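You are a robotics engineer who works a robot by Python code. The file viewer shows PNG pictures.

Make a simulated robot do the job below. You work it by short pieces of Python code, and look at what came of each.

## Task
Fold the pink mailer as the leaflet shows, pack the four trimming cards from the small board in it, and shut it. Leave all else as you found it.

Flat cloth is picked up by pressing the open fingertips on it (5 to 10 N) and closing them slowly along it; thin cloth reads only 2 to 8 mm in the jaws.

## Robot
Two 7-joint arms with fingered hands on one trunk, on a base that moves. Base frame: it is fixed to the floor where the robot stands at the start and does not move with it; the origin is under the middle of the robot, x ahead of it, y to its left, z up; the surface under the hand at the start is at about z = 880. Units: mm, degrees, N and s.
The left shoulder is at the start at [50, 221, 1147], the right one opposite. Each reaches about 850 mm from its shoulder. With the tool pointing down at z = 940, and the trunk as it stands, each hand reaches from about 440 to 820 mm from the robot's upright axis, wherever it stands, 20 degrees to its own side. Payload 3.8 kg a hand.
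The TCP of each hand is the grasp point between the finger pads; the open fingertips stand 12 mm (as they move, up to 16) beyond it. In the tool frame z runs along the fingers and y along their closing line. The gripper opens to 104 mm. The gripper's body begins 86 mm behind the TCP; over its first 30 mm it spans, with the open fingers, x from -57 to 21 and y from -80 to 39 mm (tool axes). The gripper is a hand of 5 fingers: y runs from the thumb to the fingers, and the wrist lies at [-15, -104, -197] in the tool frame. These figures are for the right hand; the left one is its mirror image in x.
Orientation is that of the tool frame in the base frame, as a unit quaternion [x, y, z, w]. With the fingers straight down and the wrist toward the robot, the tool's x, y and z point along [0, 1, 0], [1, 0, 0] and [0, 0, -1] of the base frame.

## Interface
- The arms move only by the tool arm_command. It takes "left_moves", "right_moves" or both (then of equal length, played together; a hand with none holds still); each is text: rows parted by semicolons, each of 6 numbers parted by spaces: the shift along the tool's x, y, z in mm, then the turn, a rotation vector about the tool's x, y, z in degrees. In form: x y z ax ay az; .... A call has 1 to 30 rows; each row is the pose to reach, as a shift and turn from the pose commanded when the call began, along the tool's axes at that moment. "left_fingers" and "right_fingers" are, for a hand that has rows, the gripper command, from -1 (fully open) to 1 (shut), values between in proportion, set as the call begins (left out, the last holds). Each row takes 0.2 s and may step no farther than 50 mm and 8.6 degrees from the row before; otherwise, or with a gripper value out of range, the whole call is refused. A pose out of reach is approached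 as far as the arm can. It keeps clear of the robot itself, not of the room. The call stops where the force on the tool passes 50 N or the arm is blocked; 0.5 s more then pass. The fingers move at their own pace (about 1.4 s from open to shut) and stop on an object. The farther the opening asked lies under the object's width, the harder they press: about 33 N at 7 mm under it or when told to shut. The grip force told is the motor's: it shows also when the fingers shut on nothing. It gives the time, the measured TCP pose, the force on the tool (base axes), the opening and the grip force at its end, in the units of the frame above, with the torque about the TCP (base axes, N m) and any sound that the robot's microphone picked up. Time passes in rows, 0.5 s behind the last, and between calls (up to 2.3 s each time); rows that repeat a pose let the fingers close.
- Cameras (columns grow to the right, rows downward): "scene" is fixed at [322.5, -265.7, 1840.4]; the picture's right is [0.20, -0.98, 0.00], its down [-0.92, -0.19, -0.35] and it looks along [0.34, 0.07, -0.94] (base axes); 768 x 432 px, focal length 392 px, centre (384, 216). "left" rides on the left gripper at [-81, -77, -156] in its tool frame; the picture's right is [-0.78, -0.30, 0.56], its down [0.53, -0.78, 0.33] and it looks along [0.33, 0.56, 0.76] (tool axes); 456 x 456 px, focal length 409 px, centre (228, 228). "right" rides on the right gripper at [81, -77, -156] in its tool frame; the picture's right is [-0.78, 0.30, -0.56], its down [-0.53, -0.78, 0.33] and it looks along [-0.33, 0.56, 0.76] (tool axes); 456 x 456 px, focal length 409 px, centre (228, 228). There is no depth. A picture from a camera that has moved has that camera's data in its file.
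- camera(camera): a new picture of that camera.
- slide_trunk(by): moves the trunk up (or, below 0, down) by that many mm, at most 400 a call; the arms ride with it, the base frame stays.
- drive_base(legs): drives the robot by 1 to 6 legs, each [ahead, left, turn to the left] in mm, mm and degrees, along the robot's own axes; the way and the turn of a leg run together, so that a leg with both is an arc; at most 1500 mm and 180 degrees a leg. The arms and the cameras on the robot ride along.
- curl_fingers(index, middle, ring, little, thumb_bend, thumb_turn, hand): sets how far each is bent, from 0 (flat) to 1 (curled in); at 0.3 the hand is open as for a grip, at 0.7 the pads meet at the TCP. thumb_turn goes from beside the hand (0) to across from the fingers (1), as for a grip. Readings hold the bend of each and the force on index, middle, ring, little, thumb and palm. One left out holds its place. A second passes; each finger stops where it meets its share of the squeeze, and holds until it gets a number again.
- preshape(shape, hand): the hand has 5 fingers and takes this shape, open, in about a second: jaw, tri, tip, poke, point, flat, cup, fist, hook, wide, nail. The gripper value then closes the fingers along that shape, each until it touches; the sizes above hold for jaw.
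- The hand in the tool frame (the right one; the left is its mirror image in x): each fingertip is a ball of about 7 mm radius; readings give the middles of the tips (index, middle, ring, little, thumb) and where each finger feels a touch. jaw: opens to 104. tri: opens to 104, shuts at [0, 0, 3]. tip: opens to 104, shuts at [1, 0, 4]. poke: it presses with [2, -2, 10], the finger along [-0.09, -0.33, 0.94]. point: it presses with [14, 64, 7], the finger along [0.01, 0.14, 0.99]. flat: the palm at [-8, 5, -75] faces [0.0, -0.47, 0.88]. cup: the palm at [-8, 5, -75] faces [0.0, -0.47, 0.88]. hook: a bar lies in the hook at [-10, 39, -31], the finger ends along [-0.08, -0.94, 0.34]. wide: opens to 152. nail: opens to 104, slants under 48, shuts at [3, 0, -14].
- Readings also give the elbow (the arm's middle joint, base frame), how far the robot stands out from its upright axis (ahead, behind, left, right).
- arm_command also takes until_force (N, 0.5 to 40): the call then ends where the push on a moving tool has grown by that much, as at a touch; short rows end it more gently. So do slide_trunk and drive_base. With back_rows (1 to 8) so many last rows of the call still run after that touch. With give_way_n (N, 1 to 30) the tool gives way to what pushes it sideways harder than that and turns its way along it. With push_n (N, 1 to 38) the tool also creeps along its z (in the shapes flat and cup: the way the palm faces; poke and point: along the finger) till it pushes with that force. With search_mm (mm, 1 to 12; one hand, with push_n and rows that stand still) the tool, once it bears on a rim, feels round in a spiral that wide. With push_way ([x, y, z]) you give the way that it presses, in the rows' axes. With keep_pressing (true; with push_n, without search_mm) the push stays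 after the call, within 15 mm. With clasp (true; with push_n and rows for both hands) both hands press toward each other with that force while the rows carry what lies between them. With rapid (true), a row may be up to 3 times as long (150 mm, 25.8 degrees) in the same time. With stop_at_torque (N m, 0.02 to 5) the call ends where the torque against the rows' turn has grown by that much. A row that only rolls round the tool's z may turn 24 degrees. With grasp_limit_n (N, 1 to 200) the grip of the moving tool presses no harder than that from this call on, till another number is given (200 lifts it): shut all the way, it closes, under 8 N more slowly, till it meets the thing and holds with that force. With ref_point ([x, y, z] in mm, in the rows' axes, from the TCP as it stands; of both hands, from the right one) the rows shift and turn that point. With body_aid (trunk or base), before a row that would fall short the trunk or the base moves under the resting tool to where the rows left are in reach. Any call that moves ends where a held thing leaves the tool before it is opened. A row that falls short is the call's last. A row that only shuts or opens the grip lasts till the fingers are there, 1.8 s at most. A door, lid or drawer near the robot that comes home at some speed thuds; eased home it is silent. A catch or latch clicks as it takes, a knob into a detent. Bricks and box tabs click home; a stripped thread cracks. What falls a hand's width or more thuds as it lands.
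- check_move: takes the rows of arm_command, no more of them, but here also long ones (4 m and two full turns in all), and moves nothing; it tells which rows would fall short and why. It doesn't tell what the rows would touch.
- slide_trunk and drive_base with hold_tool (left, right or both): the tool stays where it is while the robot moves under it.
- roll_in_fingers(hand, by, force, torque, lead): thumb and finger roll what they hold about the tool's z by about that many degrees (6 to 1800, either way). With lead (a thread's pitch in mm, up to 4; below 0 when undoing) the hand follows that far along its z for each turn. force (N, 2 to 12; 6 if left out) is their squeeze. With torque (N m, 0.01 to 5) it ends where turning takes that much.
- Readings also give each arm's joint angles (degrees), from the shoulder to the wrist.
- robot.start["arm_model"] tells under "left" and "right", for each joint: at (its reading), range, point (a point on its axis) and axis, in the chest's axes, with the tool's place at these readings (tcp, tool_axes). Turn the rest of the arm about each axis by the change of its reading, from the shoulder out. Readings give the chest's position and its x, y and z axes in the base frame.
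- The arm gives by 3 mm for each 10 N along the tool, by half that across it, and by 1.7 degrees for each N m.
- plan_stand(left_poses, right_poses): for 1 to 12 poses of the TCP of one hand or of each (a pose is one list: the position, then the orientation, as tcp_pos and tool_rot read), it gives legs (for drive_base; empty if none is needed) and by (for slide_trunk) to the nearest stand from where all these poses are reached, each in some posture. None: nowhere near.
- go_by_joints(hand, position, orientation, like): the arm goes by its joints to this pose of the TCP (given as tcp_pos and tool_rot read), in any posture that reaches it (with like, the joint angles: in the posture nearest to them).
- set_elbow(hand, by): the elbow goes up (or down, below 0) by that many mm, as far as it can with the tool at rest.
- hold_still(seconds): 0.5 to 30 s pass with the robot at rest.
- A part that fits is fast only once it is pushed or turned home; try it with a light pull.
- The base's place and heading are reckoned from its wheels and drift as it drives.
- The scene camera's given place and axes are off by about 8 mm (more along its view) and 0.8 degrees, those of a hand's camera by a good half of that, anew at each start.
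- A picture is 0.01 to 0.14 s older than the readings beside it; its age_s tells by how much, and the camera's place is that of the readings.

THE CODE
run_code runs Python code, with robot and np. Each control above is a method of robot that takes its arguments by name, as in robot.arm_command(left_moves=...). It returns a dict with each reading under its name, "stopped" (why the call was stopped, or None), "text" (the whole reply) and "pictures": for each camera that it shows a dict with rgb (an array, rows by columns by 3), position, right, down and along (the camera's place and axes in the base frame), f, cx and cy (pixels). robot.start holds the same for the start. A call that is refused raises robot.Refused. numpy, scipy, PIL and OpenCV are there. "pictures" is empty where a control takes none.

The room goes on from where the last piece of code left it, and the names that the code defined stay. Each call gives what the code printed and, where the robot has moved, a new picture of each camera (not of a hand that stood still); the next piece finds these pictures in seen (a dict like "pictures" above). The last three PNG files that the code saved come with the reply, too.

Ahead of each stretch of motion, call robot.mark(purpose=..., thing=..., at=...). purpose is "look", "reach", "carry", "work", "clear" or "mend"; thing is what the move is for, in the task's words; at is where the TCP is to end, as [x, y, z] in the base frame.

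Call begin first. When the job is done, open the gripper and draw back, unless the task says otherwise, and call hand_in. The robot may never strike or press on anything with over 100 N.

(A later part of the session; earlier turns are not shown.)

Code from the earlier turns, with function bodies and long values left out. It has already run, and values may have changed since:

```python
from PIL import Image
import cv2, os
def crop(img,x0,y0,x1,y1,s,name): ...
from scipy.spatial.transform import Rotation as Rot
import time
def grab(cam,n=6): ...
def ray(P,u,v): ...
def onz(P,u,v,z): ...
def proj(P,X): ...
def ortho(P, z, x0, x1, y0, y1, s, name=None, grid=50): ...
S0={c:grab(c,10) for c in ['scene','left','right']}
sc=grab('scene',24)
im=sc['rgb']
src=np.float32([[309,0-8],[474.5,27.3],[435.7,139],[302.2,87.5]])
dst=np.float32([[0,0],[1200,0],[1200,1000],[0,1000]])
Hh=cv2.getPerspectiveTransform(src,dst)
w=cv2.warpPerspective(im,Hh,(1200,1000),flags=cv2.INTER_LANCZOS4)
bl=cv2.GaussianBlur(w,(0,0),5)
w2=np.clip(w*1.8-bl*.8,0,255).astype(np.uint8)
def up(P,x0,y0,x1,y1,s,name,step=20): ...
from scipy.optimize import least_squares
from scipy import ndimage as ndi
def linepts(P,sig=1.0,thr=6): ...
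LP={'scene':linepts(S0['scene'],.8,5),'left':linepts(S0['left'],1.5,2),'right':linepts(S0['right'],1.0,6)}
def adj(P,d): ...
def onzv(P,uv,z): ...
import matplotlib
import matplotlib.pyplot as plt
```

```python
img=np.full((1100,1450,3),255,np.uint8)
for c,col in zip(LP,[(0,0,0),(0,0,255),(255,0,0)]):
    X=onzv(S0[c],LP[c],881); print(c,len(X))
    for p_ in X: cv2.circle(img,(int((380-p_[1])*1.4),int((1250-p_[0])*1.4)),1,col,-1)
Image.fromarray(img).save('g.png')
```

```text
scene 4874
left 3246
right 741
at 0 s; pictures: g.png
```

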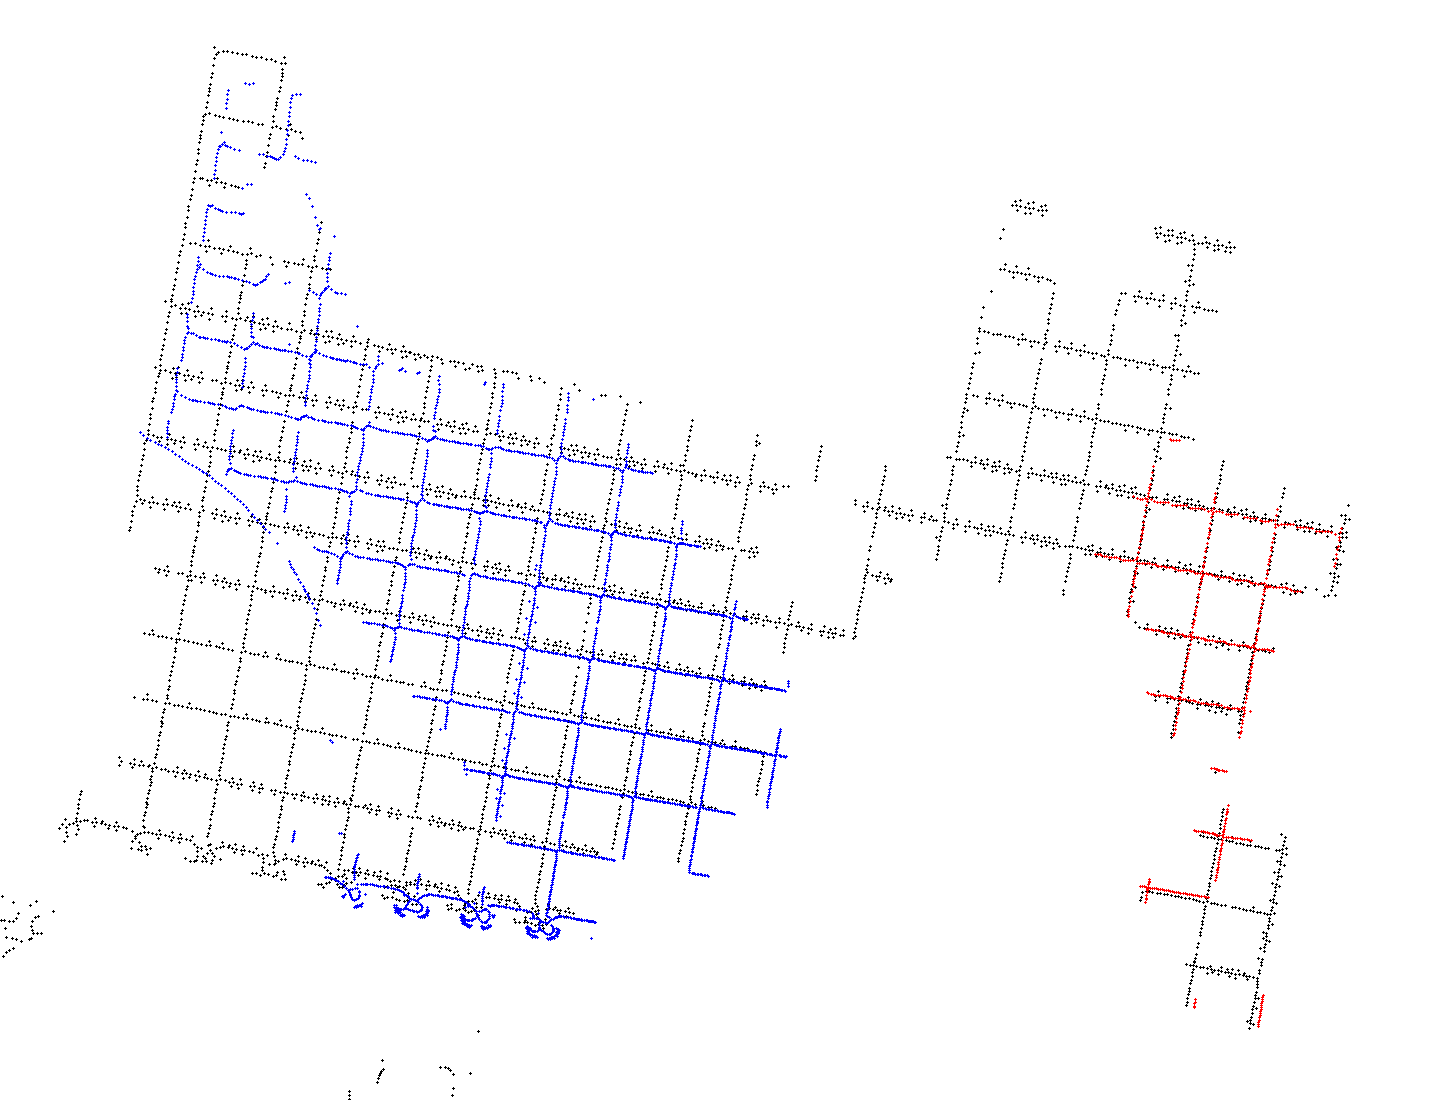

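```python
fs=lambda u,v:(295+u/6,155+v/6); fr=lambda u,v:(u/3,v/3); fl=lambda u,v:(230+u/4,v/4)
ties=[(('scene',fs(451,575)),('left',fl(801,433))),(('scene',fs(895,798)),('right',fr(514,521))),(('scene',fs(823,955)),('right',fr(354,672)))]
def matuv(X,m):
    c,s=np.cos(np.radians(m[2])),np.sin(np.radians(m[2]))
    d=X[:,:2]-m[:2]
    return np.stack([(d[:,0]*c+d[:,1]*s)/m[3],(-d[:,0]*s+d[:,1]*c)/m[4]],1)
# init mat on scene
Xs=onzv(S0['scene'],LP['scene'],881); keep=(Xs[:,0]>640)&(Xs[:,1]<330)
def gres(X,m):
    uv=matuv(X,m); e=(uv-np.round(uv))*m[3:5]; return np.where(abs(e[:,0])<abs(e[:,1]),e[:,0],e[:,1])
m0=np.array([1250-790/1.4,380-565/1.4,-10,47,47.])
m0=np.array([1250-783/1.4,380-557/1.4,-10,47,47.])
r=least_squares(lambda m:gres(Xs[keep],m),m0,loss='soft_l1',f_scale=1.5); m1=r.x; print(m1,np.median(abs(r.fun)))
sel={}
for c in LP:
    X=onzv(S0[c],LP[c],881); k=(X[:,0]>640)&(X[:,1]<330)
    if c=='left': k&=(X[:,0]<900)&(X[:,1]<100)
    if c=='right': k=(X[:,0]>500)
    sel[c]=LP[c][k]
def res(x):
    m=x[:5]; zm=x[5]; out=[]
    C={c:adj(S0[c],x[6+6*i:12+6*i]) for i,c in enumerate(['scene','left','right'])}
    for c in C:
        X=onzv(C[c],sel[c],zm); w=np.linalg.norm(X-C[c]['position'],axis=1)/400
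        e=gres(X,m)/w/.5; out.append(np.tanh(e/2)*2*np.sqrt(150/len(e)))
    for a,b in ties:
        out.append((onz(C[a[0]],*a[1],zm+2)-onz(C[b[0]],*b[1],zm+2))[:2]/.5)
    out.append(x[6:12]/np.array([5,5,8,.5,.5,.5])); out.append(x[12:24]/np.tile([3,3,3,.3,.3,.3],2)); out.append([(zm-881)/4,(m[3]-m[4])/.5])
    return np.concatenate(out)
x=np.r_[m1,881,np.zeros(18)]; x[12]=-0
best=None
for tr in range(6):
    x0=x.copy(); x0[12:18]=np.random.randn(6)*[3,3,3,.3,.3,.3]*(tr>0)
    r=least_squares(res,x0); print(r.cost)
    if best is None or r.cost<best.cost: best=r
x=best.x; np.set_printoptions(precision=2,suppress=True,linewidth=150); print(x[:6],x[6:12],x[12:18],x[18:])
CAL={c:x[6+6*i:12+6*i].copy() for i,c in enumerate(['scene','left','right'])}; MAT=x[:5].copy(); ZM=x[5]
C0={c:adj(S0[c],CAL[c]) for c in CAL}
def tri(*obs):
    A=np.zeros((3,3));b=np.zeros(3)
    for P,uv in obs:
        d=ray(P,*uv);M=np.eye(3)-np.outer(d,d);A+=M;b+=M@P['position']
    X=np.linalg.solve(A,b)
    return X,max(np.linalg.norm(np.cross(X-P['position'],ray(P,*uv))) for P,uv in obs)
pts={'R inner back':(fr(864,797),fs(1233,897)),'R wing c1':(fr(888,343),fs(1189,436)),'R wing c2':(fr(846,399),fs(1151,533)),'lid R front':(fr(825,211),fs(1097,331)),
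'BR ear ch0':(fr(752,468),fs(1075,645)),'FR ear ch1':(fr(347,1097),fs(899,1217)),'FR ear ch0':(fr(218,1075),fs(815,1217)),'front R top':(fr(62,972),fs(728,1184)),'R side top back':(fr(731,634),fs(1086,802)),'lid hinge R':(fr(670,358),fs(982,590)),
'L inner back':(fl(194,604),fs(197,381)),'L inner front':(fl(277,1049),fs(54,631)),'L side top back':(fl(441,464),fs(343,433)),'L side top front':(fl(587,988),fs(185,720)),'BL ear ch1':(fl(421,320),fs(398,354)),'BL ear ch0':(fl(508,230),fs(465,352)),'L wing c2':(fl(420,84),fs(516,220)),'FL ear ch1':(fl(675,1197),fs(141,820))}
for k,(a,b) in pts.items():
    c='left' if (k[0]=='L' or k[1]=='L') else 'right'
    print(k,*tri((C0[c],a),(C0['scene'],b)))
```

```text
[694.25349123 -16.96831078 -10.86221051  46.34229143  47.3680467 ] 0.7682099636684747
100.63325225892662
100.63297485067108
100.63297479648374
100.63325229562228
100.63297494267006
100.63297486268658
[688.94 -25.39  -9.83  46.15  47.08 882.87] [ 1.85 -3.62  0.06 -0.33  0.23 -0.92] [ 1.35  0.56  2.56  0.24 -0.46  0.13] [-0.02  0.86 -2.23  0.01  0.41  0.05]
R inner back [ 507.37 -523.08  886.31] 0.32822368162433885
R wing c1 [ 698.06 -482.24  885.36] 0.11056232444900002
R wing c2 [ 650.35 -470.85  888.81] 0.2466203837154841
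lid R front [ 737.74 -437.12  884.65] 0.27184048862332705
BR ear ch0 [ 596.98 -447.58  883.38] 0.22873219912697393
FR ear ch1 [ 360.2  -412.    881.17] 0.31318409368430783
FR ear ch0 [ 352.19 -380.96  889.71] 1.4695455014388115
front R top [ 357.65 -345.71  883.59] 0.1779153688837533
R side top back [ 533.22 -461.38  882.35] 0.5520702766628734
lid hinge R [ 611.27 -405.15  886.02] 0.3955520635773076
L inner back [629.66 -60.82 886.37] 0.12182305846050777
L inner front [509.67 -32.19 890.47] 0.7487255825839794
L side top back [ 621.24 -127.43  883.68] 0.13904033423983672
L side top front [486.45 -93.79 888.13] 1.2708198800259989
BL ear ch1 [ 660.42 -142.7   886.3 ] 0.21912600015876904
BL ear ch0 [ 668.13 -170.63  884.82] 0.21963290790498347
L wing c2 [ 735.56 -178.43  880.65] 0.297716637452442
FL ear ch1 [443.77 -86.93 885.25] 1.046004583351904
at 0 s; pictures: none, as the robot has not moved
```

```python
zf=884.5
sl={'BL':(onz(C0['scene'],*fs(451,575),zf)+onz(C0['left'],*fl(801,433),zf))/2,'FL':onz(C0['scene'],*fs(373,721),zf),'BR':onz(C0['right'],*fr(514,521),zf),'FR':onz(C0['right'],*fr(354,672),zf)}
print(sl)
O=sum(sl.values())/4; Uv=(sl['BR']+sl['FR']-sl['BL']-sl['FL']); print(np.linalg.norm(Uv)/2); Uv/=np.linalg.norm(Uv); Vv=np.cross([0,0,1],Uv)
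print(O,np.degrees(np.arctan2(Vv[1],Vv[0])))
def orthoB(P,O,U,V,u0,u1,v0,v1,s,name=None,grid=20,h=0):
    H=int((v1-v0)*s);W=int((u1-u0)*s)
    uu,vv=np.meshgrid(u0+(np.arange(W)+.5)/s,v1-(np.arange(H)+.5)/s)
    X=O+uu[...,None]*U+vv[...,None]*V+np.cross(U,V)*h
    uv=proj(P,X).astype(np.float32)
    im=cv2.remap(P['rgb'],uv[...,0]-.5,uv[...,1]-.5,cv2.INTER_CUBIC)
    if grid:
        for v in np.arange(np.ceil(v0/grid)*grid,v1,grid):
            r=int((v1-v)*s); cv2.putText(im,str(int(v)),(2,r+4),0,.4,(255,255,0),1)
            for u in np.arange(np.ceil(u0/grid)*grid,u1,grid):
                cv2.drawMarker(im,(int((u-u0)*s),r),(0,0,255),0,4,1)
        for u in np.arange(np.ceil(u0/grid)*grid,u1,grid):
            cv2.putText(im,str(int(u)),(int((u-u0)*s)-12,12),0,.4,(255,255,0),1)
    if name: Image.fromarray(im).save(name)
    return im
orthoB(C0['right'],O,Uv,Vv,0,260,-150,340,3,'a.png')
orthoB(C0['scene'],O,Uv,Vv,-300,300,-170,400,2.2,'b.png');
```

```text
{'BL': array([ 569.98, -187.05,  884.5 ]), 'FL': array([ 502.78, -169.66,  884.5 ]), 'BR': array([ 518.32, -384.29,  884.5 ]), 'FR': array([ 450.09, -366.43,  884.5 ])}
203.79417957923923
[ 510.29 -276.86  884.5 ] -14.834241701902886
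at 0 s; pictures: a.png, b.png
```

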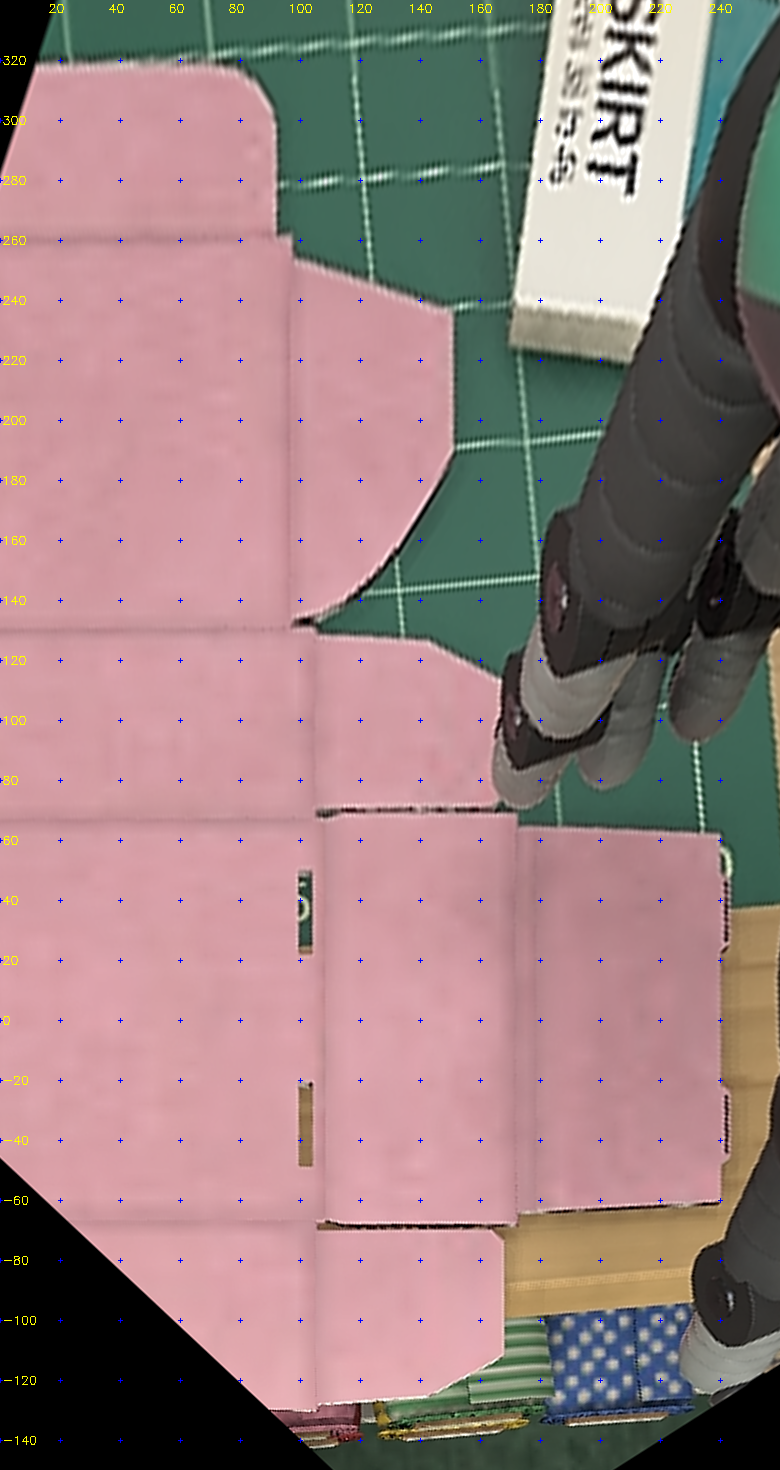

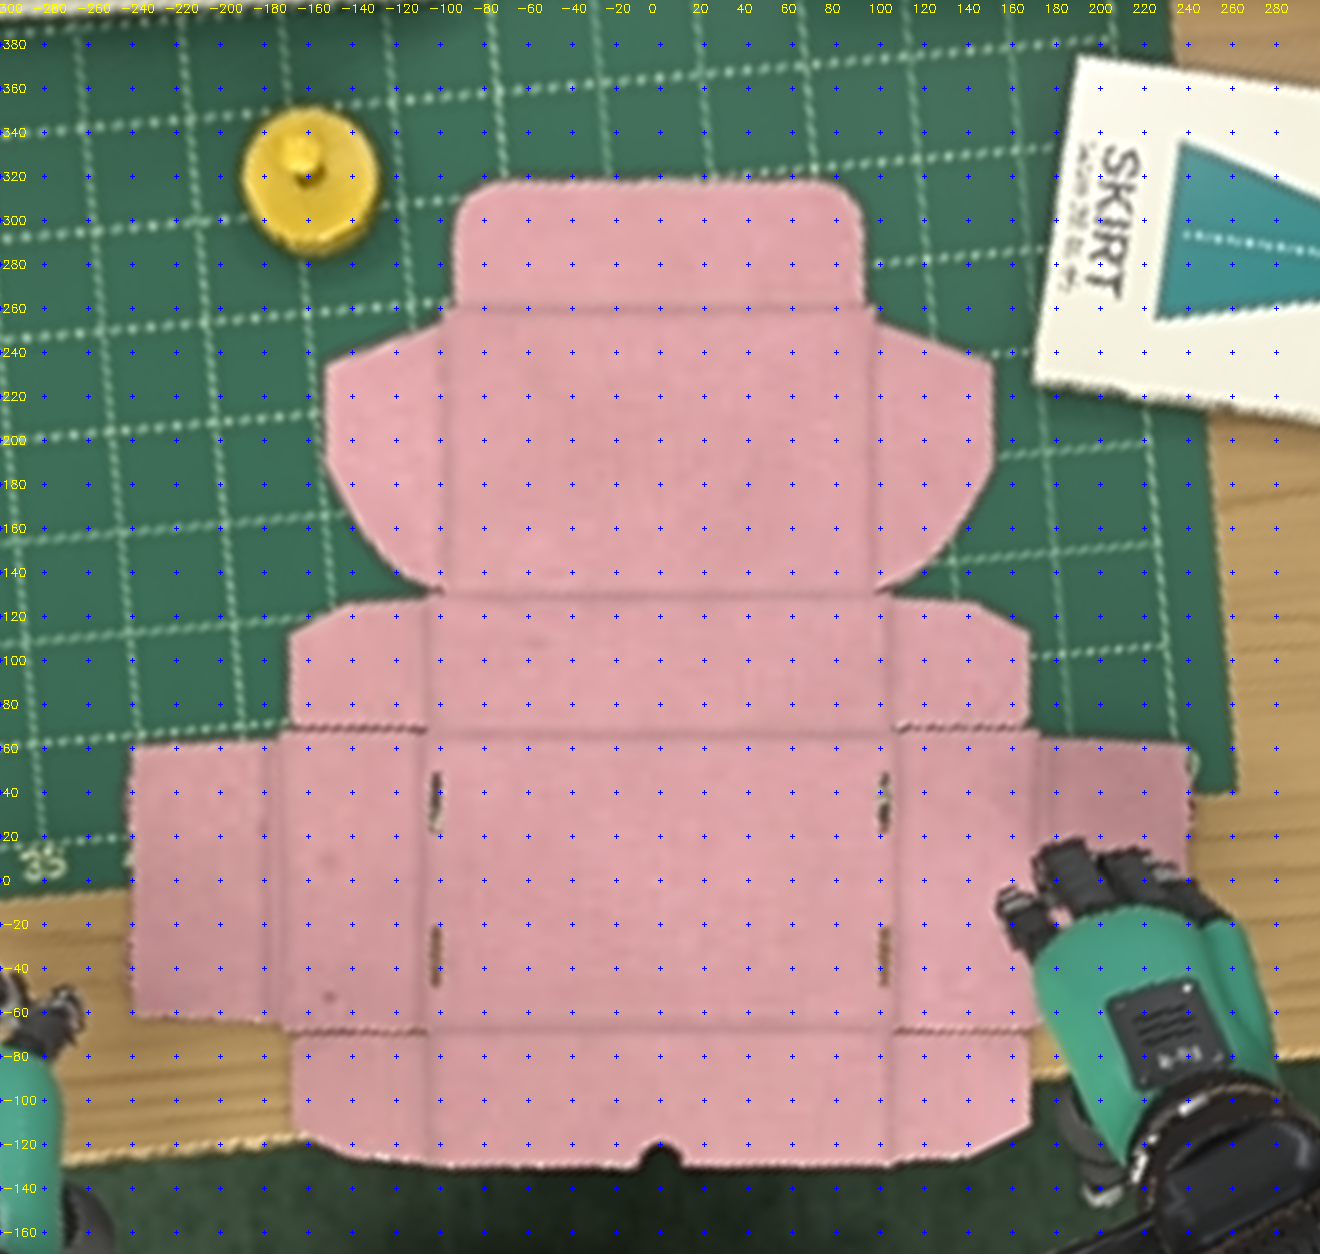

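```python
AM=robot.start['arm_model']
def rv(a,th):
    K=np.array([[0,-a[2],a[1]],[a[2],0,-a[0]],[-a[1],a[0],0]]); return np.eye(3)+np.sin(th)*K+(1-np.cos(th))*K@K
ARM={}
for h in AM:
    m=AM[h]; ax=np.array(m['axis']); ax/=np.linalg.norm(ax,axis=1)[:,None]
    T=np.array(m['tool_axes']).T; u,s,vt=np.linalg.svd(T)
    ARM[h]=dict(at=np.array(m['at']),rg=np.array(m['range']),pt=np.array(m['point']),ax=ax,tcp=np.array(m['tcp']),R=u@vt)
def fk(h,q):
    a=ARM[h]; R=np.eye(3); t=np.zeros(3); P=[];A=[]
    for i in range(7):
        p=R@a['pt'][i]+t; w=R@a['ax'][i]; P.append(p);A.append(w)
        Ri=rv(w,np.radians(q[i]-a['at'][i])); R=Ri@R; t=Ri@(t-p)+p
    return R@a['tcp']+t,R@a['R'],np.array(P),np.array(A)
def ik(h,p,R,q0,it=60,center=0.0):
    a=ARM[h]; q=np.array(q0,float); lo,hi=a['rg'][:,0]+2,a['rg'][:,1]-2
    for k in range(it):
        pc,Rc,P,A=fk(h,q)
        e=np.r_[p-pc,Rot.from_matrix(R@Rc.T).as_rotvec()*200]
        if np.linalg.norm(e)<.3 and (center==0 or k>8): break
        J=np.vstack([np.cross(A,pc-P).T,A.T*200])
        n=np.linalg.norm(e); 
        if n>60: e*=60/n
        free=np.ones(7,bool)
        for _ in range(3):
            Jf=J*free; Ji=Jf.T@np.linalg.inv(Jf@Jf.T+60*np.eye(6)); dq=Ji@e
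            if center:
                x=(q-(lo+hi)/2)/((hi-lo)/2); dq+=(np.eye(7)-Ji@Jf)@(-center*x**5*free)
            qn=q+np.degrees(dq); bad=((qn<lo)|(qn>hi))&free
            if not bad.any(): break
            free&=~bad; q=np.where(bad,np.clip(qn,lo,hi),q)
        q=np.clip(q+np.degrees(dq)*free,lo,hi)
    pc,Rc,P,A=fk(h,q)
    return q,np.linalg.norm(p-pc)+np.degrees(Rot.from_matrix(R@Rc.T).magnitude())*3,P
for h in ARM:
    p_,R_,P,A=fk(h,ARM[h]['at']); print(h,np.linalg.norm(P[3]-P[1]),np.linalg.norm(P[5]-P[3]),R_.T@(P[5]-p_),R_.T@(P[6]-p_),R_.T@A[6])
    for e in (2,30,60,90,120,144):
        q=ARM[h]['at'].copy(); q[3]=e; P=fk(h,q)[2]; print(e,np.linalg.norm(P[5]-P[1]).round(),end='; ')
    print()
# planning frame: box frame (u,v,z); robot axis at (su,sv), heading along +v
Rd=np.array([[1,0,0],[0,-1,0],[0,0,-1.]])@np.array([[-1,0,0],[0,-1,0],[0,0,1.]]) # tool down, y=+v, x=-u
def Rt(yaw=0,pitch=0,roll=0):
    # yaw: + turns fingers to the left; pitch: + tilts tool z toward tool y (forward); roll: + tilts tool z toward tool x
    return rv([0,0,1],np.radians(yaw))@Rd@rv([1,0,0],-np.radians(pitch))@rv([0,1,0],np.radians(roll))
print(Rt(),Rt(0,30)[:,2],Rt(90)[:,1],Rt(0,0,20)[:,2])
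CH=np.array(robot.start['chest axes']).T; CP=np.array(robot.start['chest position'])
def tochest(p,R,su,sv,dz=0,hd=0):
    B=rv([0,0,1],np.radians(-hd)); B=np.array([[0,1,0],[-1,0,0],[0,0,1.]])@B
    pb=B@(np.array(p,float)-[su,sv,0])+[0,0,884.5]
    return CH.T@(pb-CP-[0,0,dz]),CH.T@B@R
rng=np.random.default_rng(0)
def allik(h,p,R,n=25):
    out=[]
    for i in range(n):
        rg=ARM[h]['rg']; q,e,P=ik(h,p,R,rng.uniform(rg[:,0],rg[:,1]),80,center=.3)
        if e<2:
            mg=np.min(np.minimum(q-rg[:,0],rg[:,1]-q)); out.append((mg,q,CH@P[3]+CP))
    out.sort(key=lambda a:-a[0]); return out
for nm,h,p,R in [('A start','right',(30,-68,18),Rt(0,30)),('A pinch','right',(30,-67,12),Rt(0,0)),('A over','right',(30,-50,30),Rt(0,-20)),('L flat lid','left',(-186,170,-12),Rt(-80,0)),('R side','right',(330,0,-12),Rt(90,0)),('R side2','right',(100,0,30),Rt(90,0))]:
    for sv in(-480,-560):
        o=allik(h,*tochest(p,R,0,sv),12); print(nm,sv,len(o))
        for a in o[:12:4]: print('    ',round(a[0]),a[1].round(),a[2].round())
```

```text
left 293.4380684233046 329.2879287189253 [  14.99 -104.42 -197.21] [  14.99  -71.28 -153.29] [ 0.  -0.6 -0.8]
2 621.0; 30 614.0; 60 567.0; 90 481.0; 120 363.0; 144 250.0; 
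right 293.4772393218936 329.29697842525064 [ -15.   -104.42 -197.3 ] [ -15.    -71.38 -153.4 ] [0.  0.6 0.8]
2 621.0; 30 614.0; 60 567.0; 90 481.0; 120 363.0; 144 250.0; 
[[-1.  0.  0.]
 [ 0.  1.  0.]
 [ 0.  0. -1.]] [ 0.    0.5  -0.87] [-1.  0.  0.] [-0.34  0.   -0.94]
A start -480 3
     5 [ 124.   11. -134.  139. -153.   94.  -38.] [ 321. -256. 1254.]
A start -560 5
     17 [  92.   34. -109.  127.    6.  -89.  105.] [ 305. -362. 1111.]
     2 [ 115.   23. -129.  127. -162.   85.  -55.] [ 321. -315. 1210.]
A pinch -480 4
     14 [ 122.   29. -121.  130. -124.   71.  -70.] [ 301. -339. 1242.]
A pinch -560 5
     29 [ 100.   34. -101.  115.   50.  -77.   88.] [ 309. -360. 1148.]
     14 [  27.   -8.  -27.  115.  -15. -101.   21.] [ 168. -168.  883.]
A over -480 5
     31 [100.  34. -93. 113.  73. -84.  80.] [ 308. -361. 1151.]
     16 [ 79.  32. -72. 113.  61. -99.  74.] [ 301. -352. 1067.]
A over -560 4
     41 [ 110.   27. -106.   95.  -96.   72. -110.] [ 319. -326. 1196.]
L flat lid -480 7
     36 [ 89.  27. -84.  38. -61.  73. 104.] [ 321.  327. 1104.]
     13 [103. -10. 126.  38.  95.  83.  70.] [ 343.  195. 1152.]
L flat lid -560 0
R side -480 5
     40 [ 83.  70. -84.  84. -57.  75.  97.] [ 173. -485. 1118.]
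     19 [-47. 123.  26.  85. -23.  61.  78.] [ 204. -459. 1221.]
R side -560 5
     20 [109.  -2. 127.  58.  84.  95.  40.] [ 341. -233. 1185.]
     11 [  58.   36.  -19.   58.   77. -104.  -86.] [ 254. -385. 1014.]
R side2 -480 6
     44 [ 104.   51. -102.  100.  -59.   56.  127.] [ 258. -428. 1160.]
     25 [ 53.  35. -35. 100.  83. -90. -45.] [ 242. -374.  986.]
R side2 -560 3
     40 [ 81.  36. -68.  76. 104. -75. -56.] [ 293. -372. 1081.]
at 0 s; pictures: none, as the robot has not moved
```

```python
def interp(poses,step=25,astep=8):
    out=[poses[0]]
    for (p0,R0),(p1,R1) in zip(poses[:-1],poses[1:]):
        p0=np.array(p0,float);p1=np.array(p1,float); w=Rot.from_matrix(R1@R0.T).as_rotvec()
        n=int(max(1,np.ceil(np.linalg.norm(p1-p0)/step),np.ceil(np.degrees(np.linalg.norm(w))/astep)))
        for i in range(1,n+1): out.append((p0+(p1-p0)*i/n,Rot.from_rotvec(w*i/n).as_matrix()@R0))
    return out
def at(pt,loc,R): return (np.array(pt,float)-R@np.array(loc,float),R)
FT=np.array([0,106,-19.])
def mirror(P):
    M=np.diag([-1,1,1.]); return [(M@p,M@R@M) for p,R in P]
side=[at((150,100,30),FT,Rt(90)),at((150,-100,30),FT,Rt(90)),at((90,0,30),FT,Rt(90)),at((250,0,7),FT,Rt(90)),at((116,0,105),FT,Rt(90)),((104,0,15),Rt(90))]
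front=[at((10,-120,-12),(0,-60,2),Rt(0,30)),at((10,-50,45),(0,-60,2),Rt(0,10)),((10,-67,12),Rt(0,0)),((10,-67,60),Rt(0,0)),((10,-50,12),Rt(0,0))]
lid=[at((60,30,7),FT,Rt(80)),at((80,185,7),FT,Rt(75)),at((80,95,100),FT,Rt(80)),at((80,45,90),FT,Rt(85))]
pathR=interp(front+side,60,20); pathL=interp(mirror(lid+side+front[2:]),60,20)
def track(h,path,q0,su,sv,dz,hd=0):
    q=q0;M=[];E=[];Q=[]
    for p,R in path:
        q,e,P=ik(h,*tochest(p,R,su,sv,dz,hd),q,25,center=.25); rg=ARM[h]['rg']
        m=np.minimum(q-rg[:,0],rg[:,1]-q); M.append(m.min()); E.append(e); Q.append(np.r_[q,CH@P[3]+CP+[0,0,dz]])
    return np.array(M),np.array(E),np.array(Q)
t0=time.time()
for dz in (0,100,-80):
  for sv in (-450,-500,-550):
    s=f'dz {dz} sv {sv}: '
    for h,path in (('right',pathR),('left',pathL)):
        o=allik(h,*tochest(*path[0],0,sv,dz),8); rs=[]
        for a in o:
            if any(np.abs(a[1]-b[2]).max()<30 for b in rs): continue
            M,E,Q=track(h,path,a[1],0,sv,dz); rs.append((E.max(),M.min(),a[1]))
        rs.sort(key=lambda r:(r[0]>2,-r[1] if r[0]<2 else r[0]))
        s+=f' {h}: '+' | '.join(f'e{r[0]:.0f} m{r[1]:.0f} {r[2].round().astype(int).tolist()}' for r in rs[:1])
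    print(s)
print(time.time()-t0)
```

```text
dz 0 sv -450:  right: e0 m2 [-5, 8, -51, 140, -52, -74, 39] left: e0 m9 [99, 63, -104, 107, 114, -50, -49]
dz 0 sv -500:  right: e0 m10 [85, 30, -105, 134, 2, -102, 103] left: e0 m19 [84, 56, -84, 94, 110, -59, -51]
dz 0 sv -550:  right: e165 m2 [49, 30, -71, 126, -16, -90, 72] left: e111 m2 [-60, 143, 42, 79, -21, 45, 101]
dz 100 sv -450:  right: e0 m14 [-6, 17, -52, 128, -55, -65, 59] left: e0 m11 [30, 42, -29, 99, 76, -75, -54]
dz 100 sv -500:  right: e0 m18 [58, 32, -99, 122, -21, -93, 97] left: e1 m13 [64, 50, -72, 86, 100, -56, -58]
dz 100 sv -550:  right: e114 m18 [4, 7, -40, 115, -44, -57, 49] left: e283 m2 [94, 40, -116, 71, -42, 45, 104]
dz -80 sv -450:  right:  left: e0 m9 [80, 64, -68, 109, 107, -68, -40]
dz -80 sv -500:  right: e37 m2 [7, -8, -44, 139, -44, -82, 21] left: e0 m18 [66, 49, -46, 96, 96, -82, -42]
dz -80 sv -550:  right: e15 m13 [56, 26, -64, 131, -6, -99, 66] left: e180 m2 [67, 38, -41, 81, 89, -88, -48]
21.30131769180298
at 0 s; pictures: none, as the robot has not moved
```

```python
st=robot.start
def tool(r,h): return np.array(r[h+'_tcp_pos']),Rot.from_quat(r[h+'_tool_rot']).as_matrix()
p,R=tool(st,'right')
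# view of right hand rectified onto tool plane x=+3 : horizontal = tool y, down = tool z
orthoB(C0['right'],p+R@[3,0,0],R[:,1],-R[:,2],-110,110,-30,150,5,'a.png')
im=up(C0['right'],150,130,456,456,3,'b.png')
for t in st['right_fingertips']:
    uv=proj(C0['right'],p+R@np.array(t)); X=p+R@np.array(t); rr=7*409/np.linalg.norm(X-C0['right']['position'])
    cv2.circle(im,(int((uv[0]-150)*3),int((uv[1]-130)*3)),int(rr*3),(255,0,0),1)
Image.fromarray(im).save('b.png')
p,R=tool(st,'left')
im=up(C0['left'],0,130,330,456,3,'c.png')
for t in st['left_fingertips']:
    uv=proj(C0['left'],p+R@np.array(t)); X=p+R@np.array(t); rr=7*409/np.linalg.norm(X-C0['left']['position'])
    cv2.circle(im,(int((uv[0]-0)*3),int((uv[1]-130)*3)),int(rr*3),(255,0,0),1)
Image.fromarray(im).save('c.png')
```

```text
at 0 s; pictures: a.png, b.png, c.png
```

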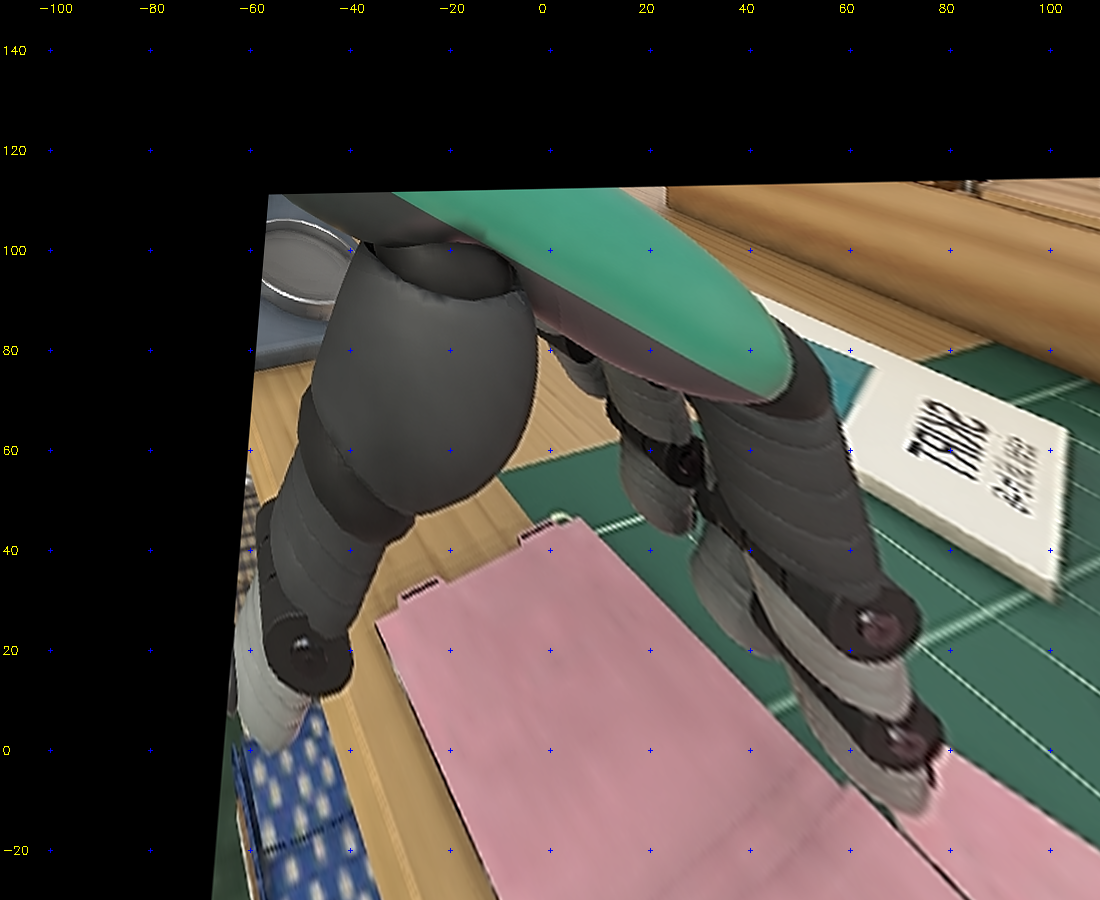

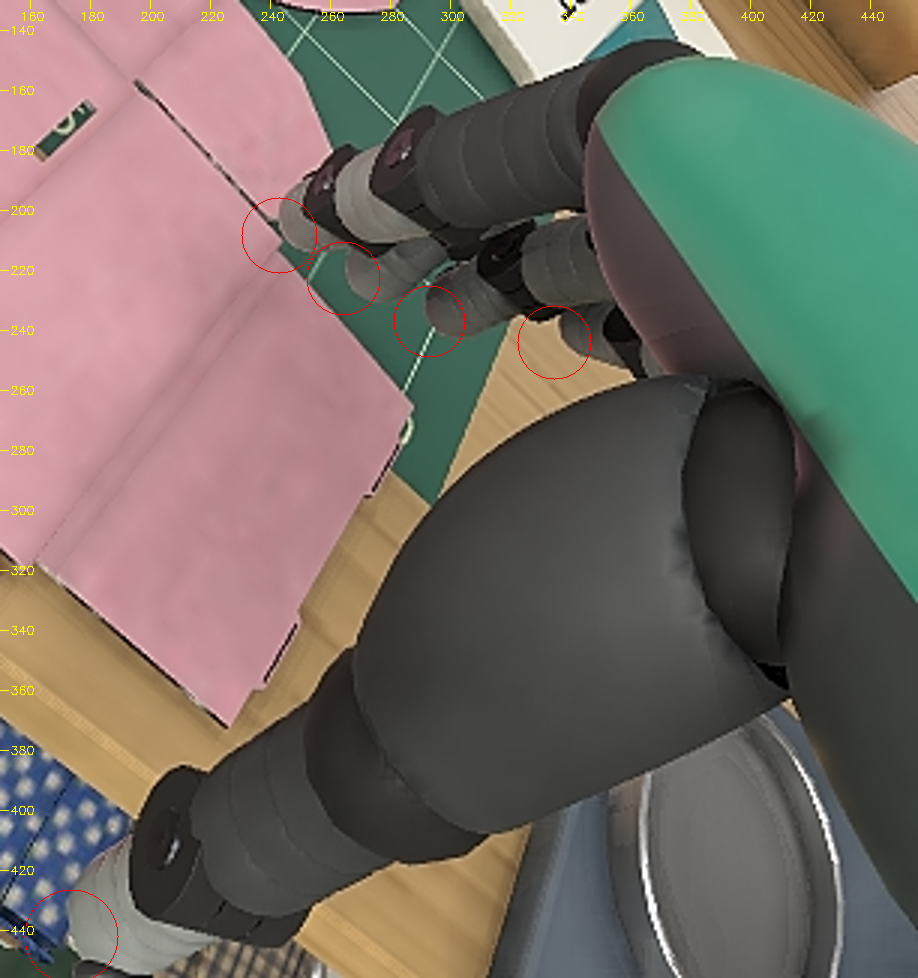

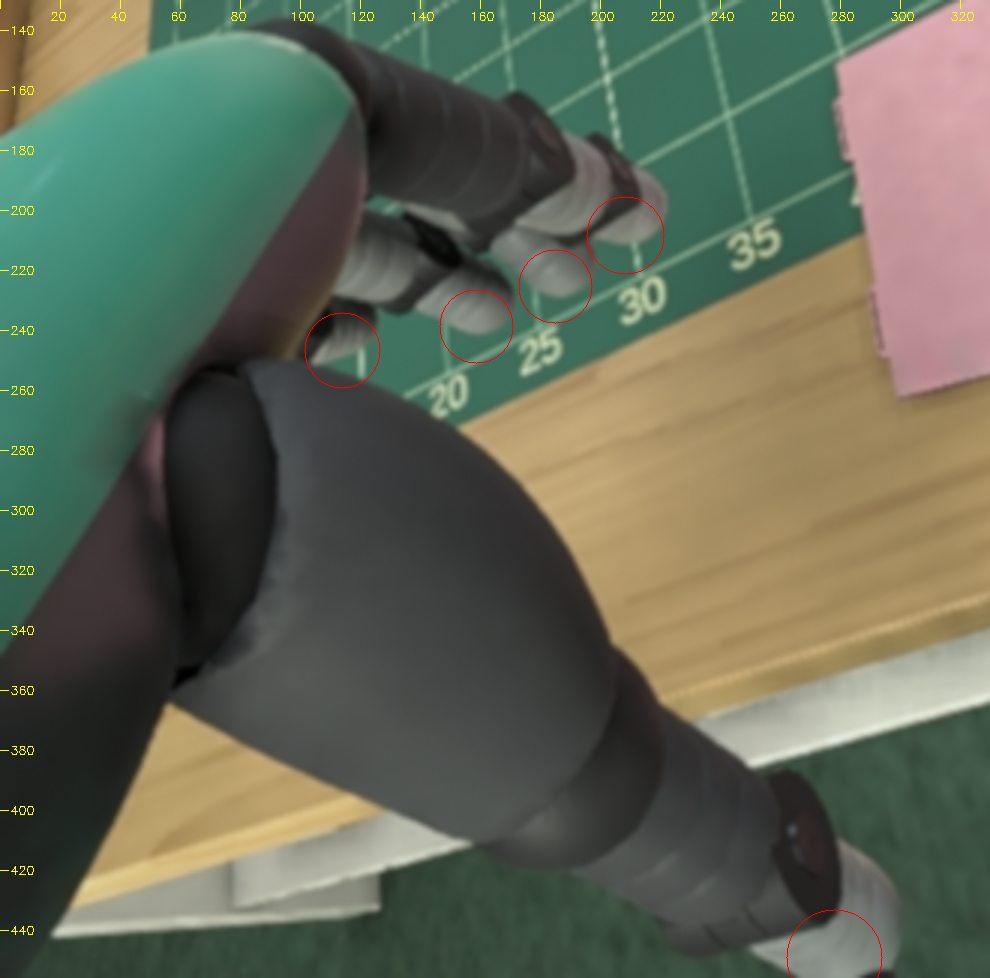

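```python
from scipy.interpolate import CubicSpline, PchipInterpolator
LAST=robot.start; LOG=[]
CMD={h:tool(LAST,h) for h in ('left','right')}
class Frame:
    def __init__(s,O,ang):
        s.O=np.array(O,float); s.ang=ang; a=np.radians(ang)
        s.R=np.array([[np.sin(a),np.cos(a),0],[-np.cos(a),np.sin(a),0],[0,0,1.]])
    def w(s,pose): return (s.O+s.R@np.array(pose[0],float),s.R@pose[1])
    def p(s,p): return s.O+np.array(p,float)@s.R.T
    def inv(s,X): return (np.array(X,float)-s.O)@s.R
    def invp(s,pose): return (s.inv(pose[0]),s.R.T@pose[1])
def rowtxt(h,poses):
    p0,R0=CMD[h]
    return '; '.join(' '.join(f'{x:.2f}' for x in np.r_[R0.T@(p-p0),np.degrees(Rot.from_matrix(R0.T@R).as_rotvec())]) for p,R in poses)
def check(h,poses):
    r=robot.check_move(**{h+'_moves':rowtxt(h,poses)}); return r['text']
TH=np.array([0,-60,2.])
F0=Frame([500,0,884.5],0)   # where the box will be relative to the robot
for pit,yaw,u in((60,0,10),(50,0,10),(55,20,10),(55,20,50),(45,20,30)):
    P=[((60,-140,110),Rt(yaw,25)),at((u,-150,-14),TH,Rt(yaw,pit)),at((u,-118,-14),TH,Rt(yaw,pit)),at((u,-90,45),TH,Rt(yaw/2,25)),at((u,-50,45),TH,Rt(0,5))]
    print(pit,yaw,u,check('right',[F0.w(a) for a in P]))
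    for dz in (0,80):
        o=allik('right',*tochest(*P[1],0,-500,dz),14)
        print('   ',dz,[(round(a[0]),a[1].round().astype(int).tolist()) for a in o[:6:2]])
```

```text
60 0 10 right hand would fall short: row 1, 2, 3, 4, 5 (row 1: joint 4 at its end (1 is at the shoulder); short by 284.0 mm and 21.0 degrees; the last pose is in reach with the trunk moved by 100.0 mm; with body_aid the robot looks for a place from which the rows are in reach)
right fingertips at the last pose, as now bent (base frame): [[568.0, -3.0, 941.0], [569.0, -20.0, 940.0], [569.0, -37.0, 944.0], [565.0, -52.0, 962.0], [452.0, -9.0, 931.0]]
    0 [(12, [27, 32, -84, 132, 106, 88, -100]), (12, [8, 28, -69, 132, -83, -72, 77]), (3, [-49, -20, -36, 132, 1, 16, -42])]
    80 [(25, [22, 32, -85, 119, 100, 85, -87]), (25, [-28, 4, -39, 119, 55, 37, -75])]
50 0 10 right hand would fall short: row 1, 2, 3, 4, 5 (row 1: joint 4 at its end (1 is at the shoulder); short by 284.0 mm and 21.0 degrees; the last pose is in reach with the trunk moved by 100.0 mm; with body_aid the robot looks for a place from which the rows are in reach)
right fingertips at the last pose, as now bent (base frame): [[568.0, -3.0, 941.0], [569.0, -20.0, 940.0], [569.0, -37.0, 944.0], [565.0, -52.0, 962.0], [452.0, -9.0, 931.0]]
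    0 [(9, [8, 26, -65, 135, 111, 74, -113]), (9, [10, 26, -67, 135, -68, -76, 67]), (9, [-26, 2, -45, 135, -84, -38, 56])]
    80 [(21, [24, 32, -82, 123, 113, 84, -93]), (21, [31, 33, -89, 123, -63, -89, 89])]
55 20 10 right hand would fall short: row 1, 2, 3, 4, 5 (row 1: joint 4 at its end (1 is at the shoulder); short by 275.0 mm and 25.0 degrees; the last pose is in reach with the trunk moved by 100.0 mm; with body_aid the robot looks for a place from which the rows are in reach)
right fingertips at the last pose, as now bent (base frame): [[568.0, -3.0, 941.0], [569.0, -20.0, 940.0], [569.0, -37.0, 944.0], [565.0, -52.0, 962.0], [452.0, -9.0, 931.0]]
    0 [(4, [54, 47, -102, 140, 124, 78, -87]), (4, [-1, 37, -53, 140, 114, 45, -107]), (4, [-38, -5, -29, 140, 19, -9, -43])]
    80 [(17, [42, 45, -99, 127, 112, 72, -78]), (17, [17, 44, -75, 127, -76, -57, 96]), (17, [38, 45, -95, 127, -69, -70, 101])]
55 20 50 right hand would fall short: row 1, 2, 3, 4, 5 (row 1: joint 4 at its end (1 is at the shoulder); short by 275.0 mm and 25.0 degrees; the last pose is in reach with the trunk moved by 100.0 mm; with body_aid the robot looks for a place from which the rows are in reach)
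right fingertips at the last pose, as now bent (base frame): [[568.0, -43.0, 941.0], [569.0, -60.0, 940.0], [569.0, -77.0, 944.0], [565.0, -92.0, 962.0], [452.0, -49.0, 931.0]]
    0 []
    80 [(14, [18, 53, -75, 130, 103, 58, -77]), (14, [-33, 12, -22, 130, 41, 6, -48]), (14, [-10, 42, -47, 130, -86, -38, 99])]
45 20 30 right hand would fall short: row 1, 2, 3, 4, 5 (row 1: joint 4 at its end (1 is at the shoulder); short by 275.0 mm and 25.0 degrees; the last pose is in reach with the trunk moved by 100.0 mm; with body_aid the robot looks for a place from which the rows are in reach)
right fingertips at the last pose, as now bent (base frame): [[568.0, -23.0, 941.0], [569.0, -40.0, 940.0], [569.0, -57.0, 944.0], [565.0, -72.0, 962.0], [452.0, -29.0, 931.0]]
    0 []
    80 [(12, [50, 49, -101, 132, 128, 71, -82]), (12, [-8, 35, -46, 132, 121, 38, -109]), (12, [7, 44, -60, 132, 122, 49, -100])]
at 0 s; pictures: scene
```

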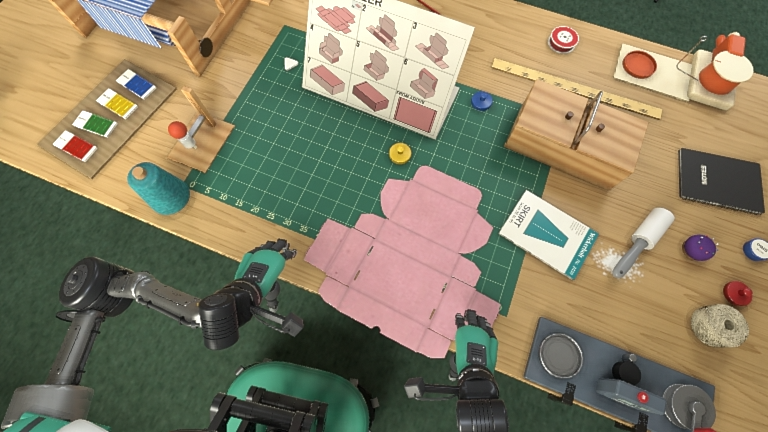

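```python
def shift(P,d): return [(np.array(p,float)+d,R) for p,R in P]
sh=np.array([-40,-15,0.])
frontR=[at((10,-150,-14),TH,Rt(0,55)),at((10,-118,-14),TH,Rt(0,55)),at((10,-90,45),TH,Rt(0,25)),at((10,-50,45),TH,Rt(0,5)),((10,-67,12),Rt(0,0)),((10,-67,60),Rt(0,0))]
pinch=[((10,-67,12),Rt(0,0)),((10,-67,60),Rt(0,0))]
pathR=interp(frontR+shift(pinch+side,sh),60,20)
lidL=mirror([at((45,30,7),FT,Rt(80)),at((80,185,7),FT,Rt(75)),at((80,95,100),FT,Rt(80)),at((80,45,90),FT,Rt(85))])
pathL=interp(lidL[:1]+shift(lidL[1:]+mirror(side+pinch),sh),60,20)
for dz,su,sv in ((60,-20,-510),(110,-20,-500),(110,-20,-525),(60,-20,-535),(150,-20,-500),(60,20,-520)):
    print(dz,su,sv)
    for h,path in (('right',pathR),('left',pathL)):
        o=allik(h,*tochest(*path[0],su,sv,dz),14); rs=[]
        for a in o:
            if any(np.abs(a[1]-b[2]).max()<25 for b in rs): continue
            M,E,Q=track(h,path,a[1],su,sv,dz); rs.append((E.max(),M.min(),a[1],Q,M))
        rs.sort(key=lambda r:(r[0]>2,-r[1] if r[0]<2 else r[0]))
        print('  ',h,' | '.join(f'e{r[0]:.0f} m{r[1]:.0f}@{r[4].argmin()}/{len(path)} {r[3][0].round().astype(int).tolist()}' for r in rs[:3]))
```

```text
60 -20 -510
   right e0 m7@11/33 [-9, 24, -52, 126, -87, -56, 83, -14, -317, 937] | e0 m7@11/33 [20, 36, -78, 126, -73, -81, 87, 110, -368, 960] | e206 m2@5/33 [16, 35, -74, 126, 106, 78, -93, 94, -365, 955]
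   left e0 m17@30/31 [46, 34, -36, 88, 76, -78, -51, 222, 371, 1021] | e71 m2@0/31 [-63, 145, 37, 88, -19, 32, 99, 294, 375, 1266] | e73 m2@0/31 [-64, 144, 40, 88, 157, -33, -78, 292, 380, 1261]
110 -20 -500
   right e0 m16@11/33 [-11, 24, -52, 118, -95, -56, 94, -21, -316, 988] | e191 m2@5/33 [-37, -8, -27, 118, 34, 23, -58, -133, -165, 1034] | e191 m2@5/33 [-22, 14, -41, 118, 73, 43, -83, -75, -270, 995]
   left e0 m18@30/31 [40, 33, -35, 86, 73, -75, -56, 206, 365, 1053] | e121 m2@27/31 [51, 41, -54, 86, -95, 64, 127, 223, 397, 1095]
110 -20 -525
   right e195 m2@5/33 [-34, -14, -24, 116, 24, 19, -50, -119, -137, 1031] | e195 m2@5/33 [-18, 12, -40, 116, 77, 41, -85, -57, -264, 987]
   left e36 m14@3/31 [53, 37, -52, 79, 85, -67, -57, 237, 377, 1092] | e456 m2@3/31 [75, 43, -87, 79, -72, 50, 121, 265, 400, 1166] | e456 m2@3/31 [55, 38, -55, 79, -93, 65, 123, 240, 382, 1100]
60 -20 -535
   right e0 m13@8/33 [26, 36, -79, 124, -68, -81, 89, 135, -368, 967] | e0 m10@11/33 [-5, 23, -51, 124, -83, -55, 82, 7, -314, 932] | e209 m2@5/33 [-26, 0, -33, 124, 77, 27, -96, -92, -204, 950]
   left e457 m2@4/31 [63, 40, -60, 81, -88, 66, 127, 254, 392, 1080] | e457 m2@3/31 [80, 44, -86, 81, -71, 55, 125, 269, 405, 1136] | e457 m2@3/31 [94, 43, -107, 81, -56, 46, 119, 282, 401, 1182]
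150 -20 -500
   right e0 m22@11/33 [-13, 20, -49, 110, -103, -53, 102, -34, -299, 1026] | e0 m21@11/33 [17, 33, -80, 110, -80, -80, 101, 94, -354, 1039] | e181 m2@5/33 [12, 32, -75, 110, 97, 76, -79, 75, -351, 1035]
   left e261 m2@4/31 [45, 37, -49, 81, 81, -64, -58, 215, 378, 1110] | e261 m2@4/31 [69, 44, -86, 81, 105, -46, -59, 251, 405, 1186] | e457 m2@4/31 [49, 39, -55, 81, -95, 60, 122, 221, 387, 1124]
60 20 -520
   right e0 m7@11/33 [20, 27, -77, 120, -73, -80, 84, 115, -328, 941] | e0 m7@11/33 [-13, 11, -49, 120, -94, -48, 80, -35, -252, 927]
   left e73 m2@1/31 [-62, 143, 35, 84, -14, 36, 92, 287, 385, 1266] | e78 m2@0/31 [-64, 141, 38, 84, 160, -37, -84, 284, 392, 1257] | e114 m2@26/31 [79, 51, -86, 84, -69, 55, 121, 247, 430, 1142]
at 0 s; pictures: none, as the robot has not moved
```

```python
def pq(pose): return [float(x) for x in pose[0]]+[float(x) for x in Rot.from_matrix(pose[1]).as_quat()]
F0=Frame([500,-20,884.5-100],0)  # as if the trunk were 100 higher
for pit in (55,45):
  for v in (-145,-170,-200):
    for z in (-14,80):
        r=robot.plan_stand(right_poses=[pq(F0.w(at((10,v,z),TH,Rt(0,pit))))])
        print(pit,v,z,{k:r[k] for k in r if k in('legs','by')})
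print(r['text'])
```

```text
55 -145 -14 {'legs': [], 'by': 0.0}
55 -145 80 {'legs': [], 'by': 0.0}
55 -170 -14 {'legs': [], 'by': 0.0}
55 -170 80 {'legs': [], 'by': 0.0}
55 -200 -14 {'legs': [], 'by': 0.0}
55 -200 80 {'legs': [], 'by': 100.0}
45 -145 -14 {'legs': [], 'by': 0.0}
45 -145 80 {'legs': [], 'by': 0.0}
45 -170 -14 {'legs': [], 'by': 0.0}
45 -170 80 {'legs': [], 'by': 0.0}
45 -200 -14 {'legs': [], 'by': 0.0}
45 -200 80 {'legs': [], 'by': 100.0}
legs: []
by: 100.0
at 0 s; pictures: scene
```

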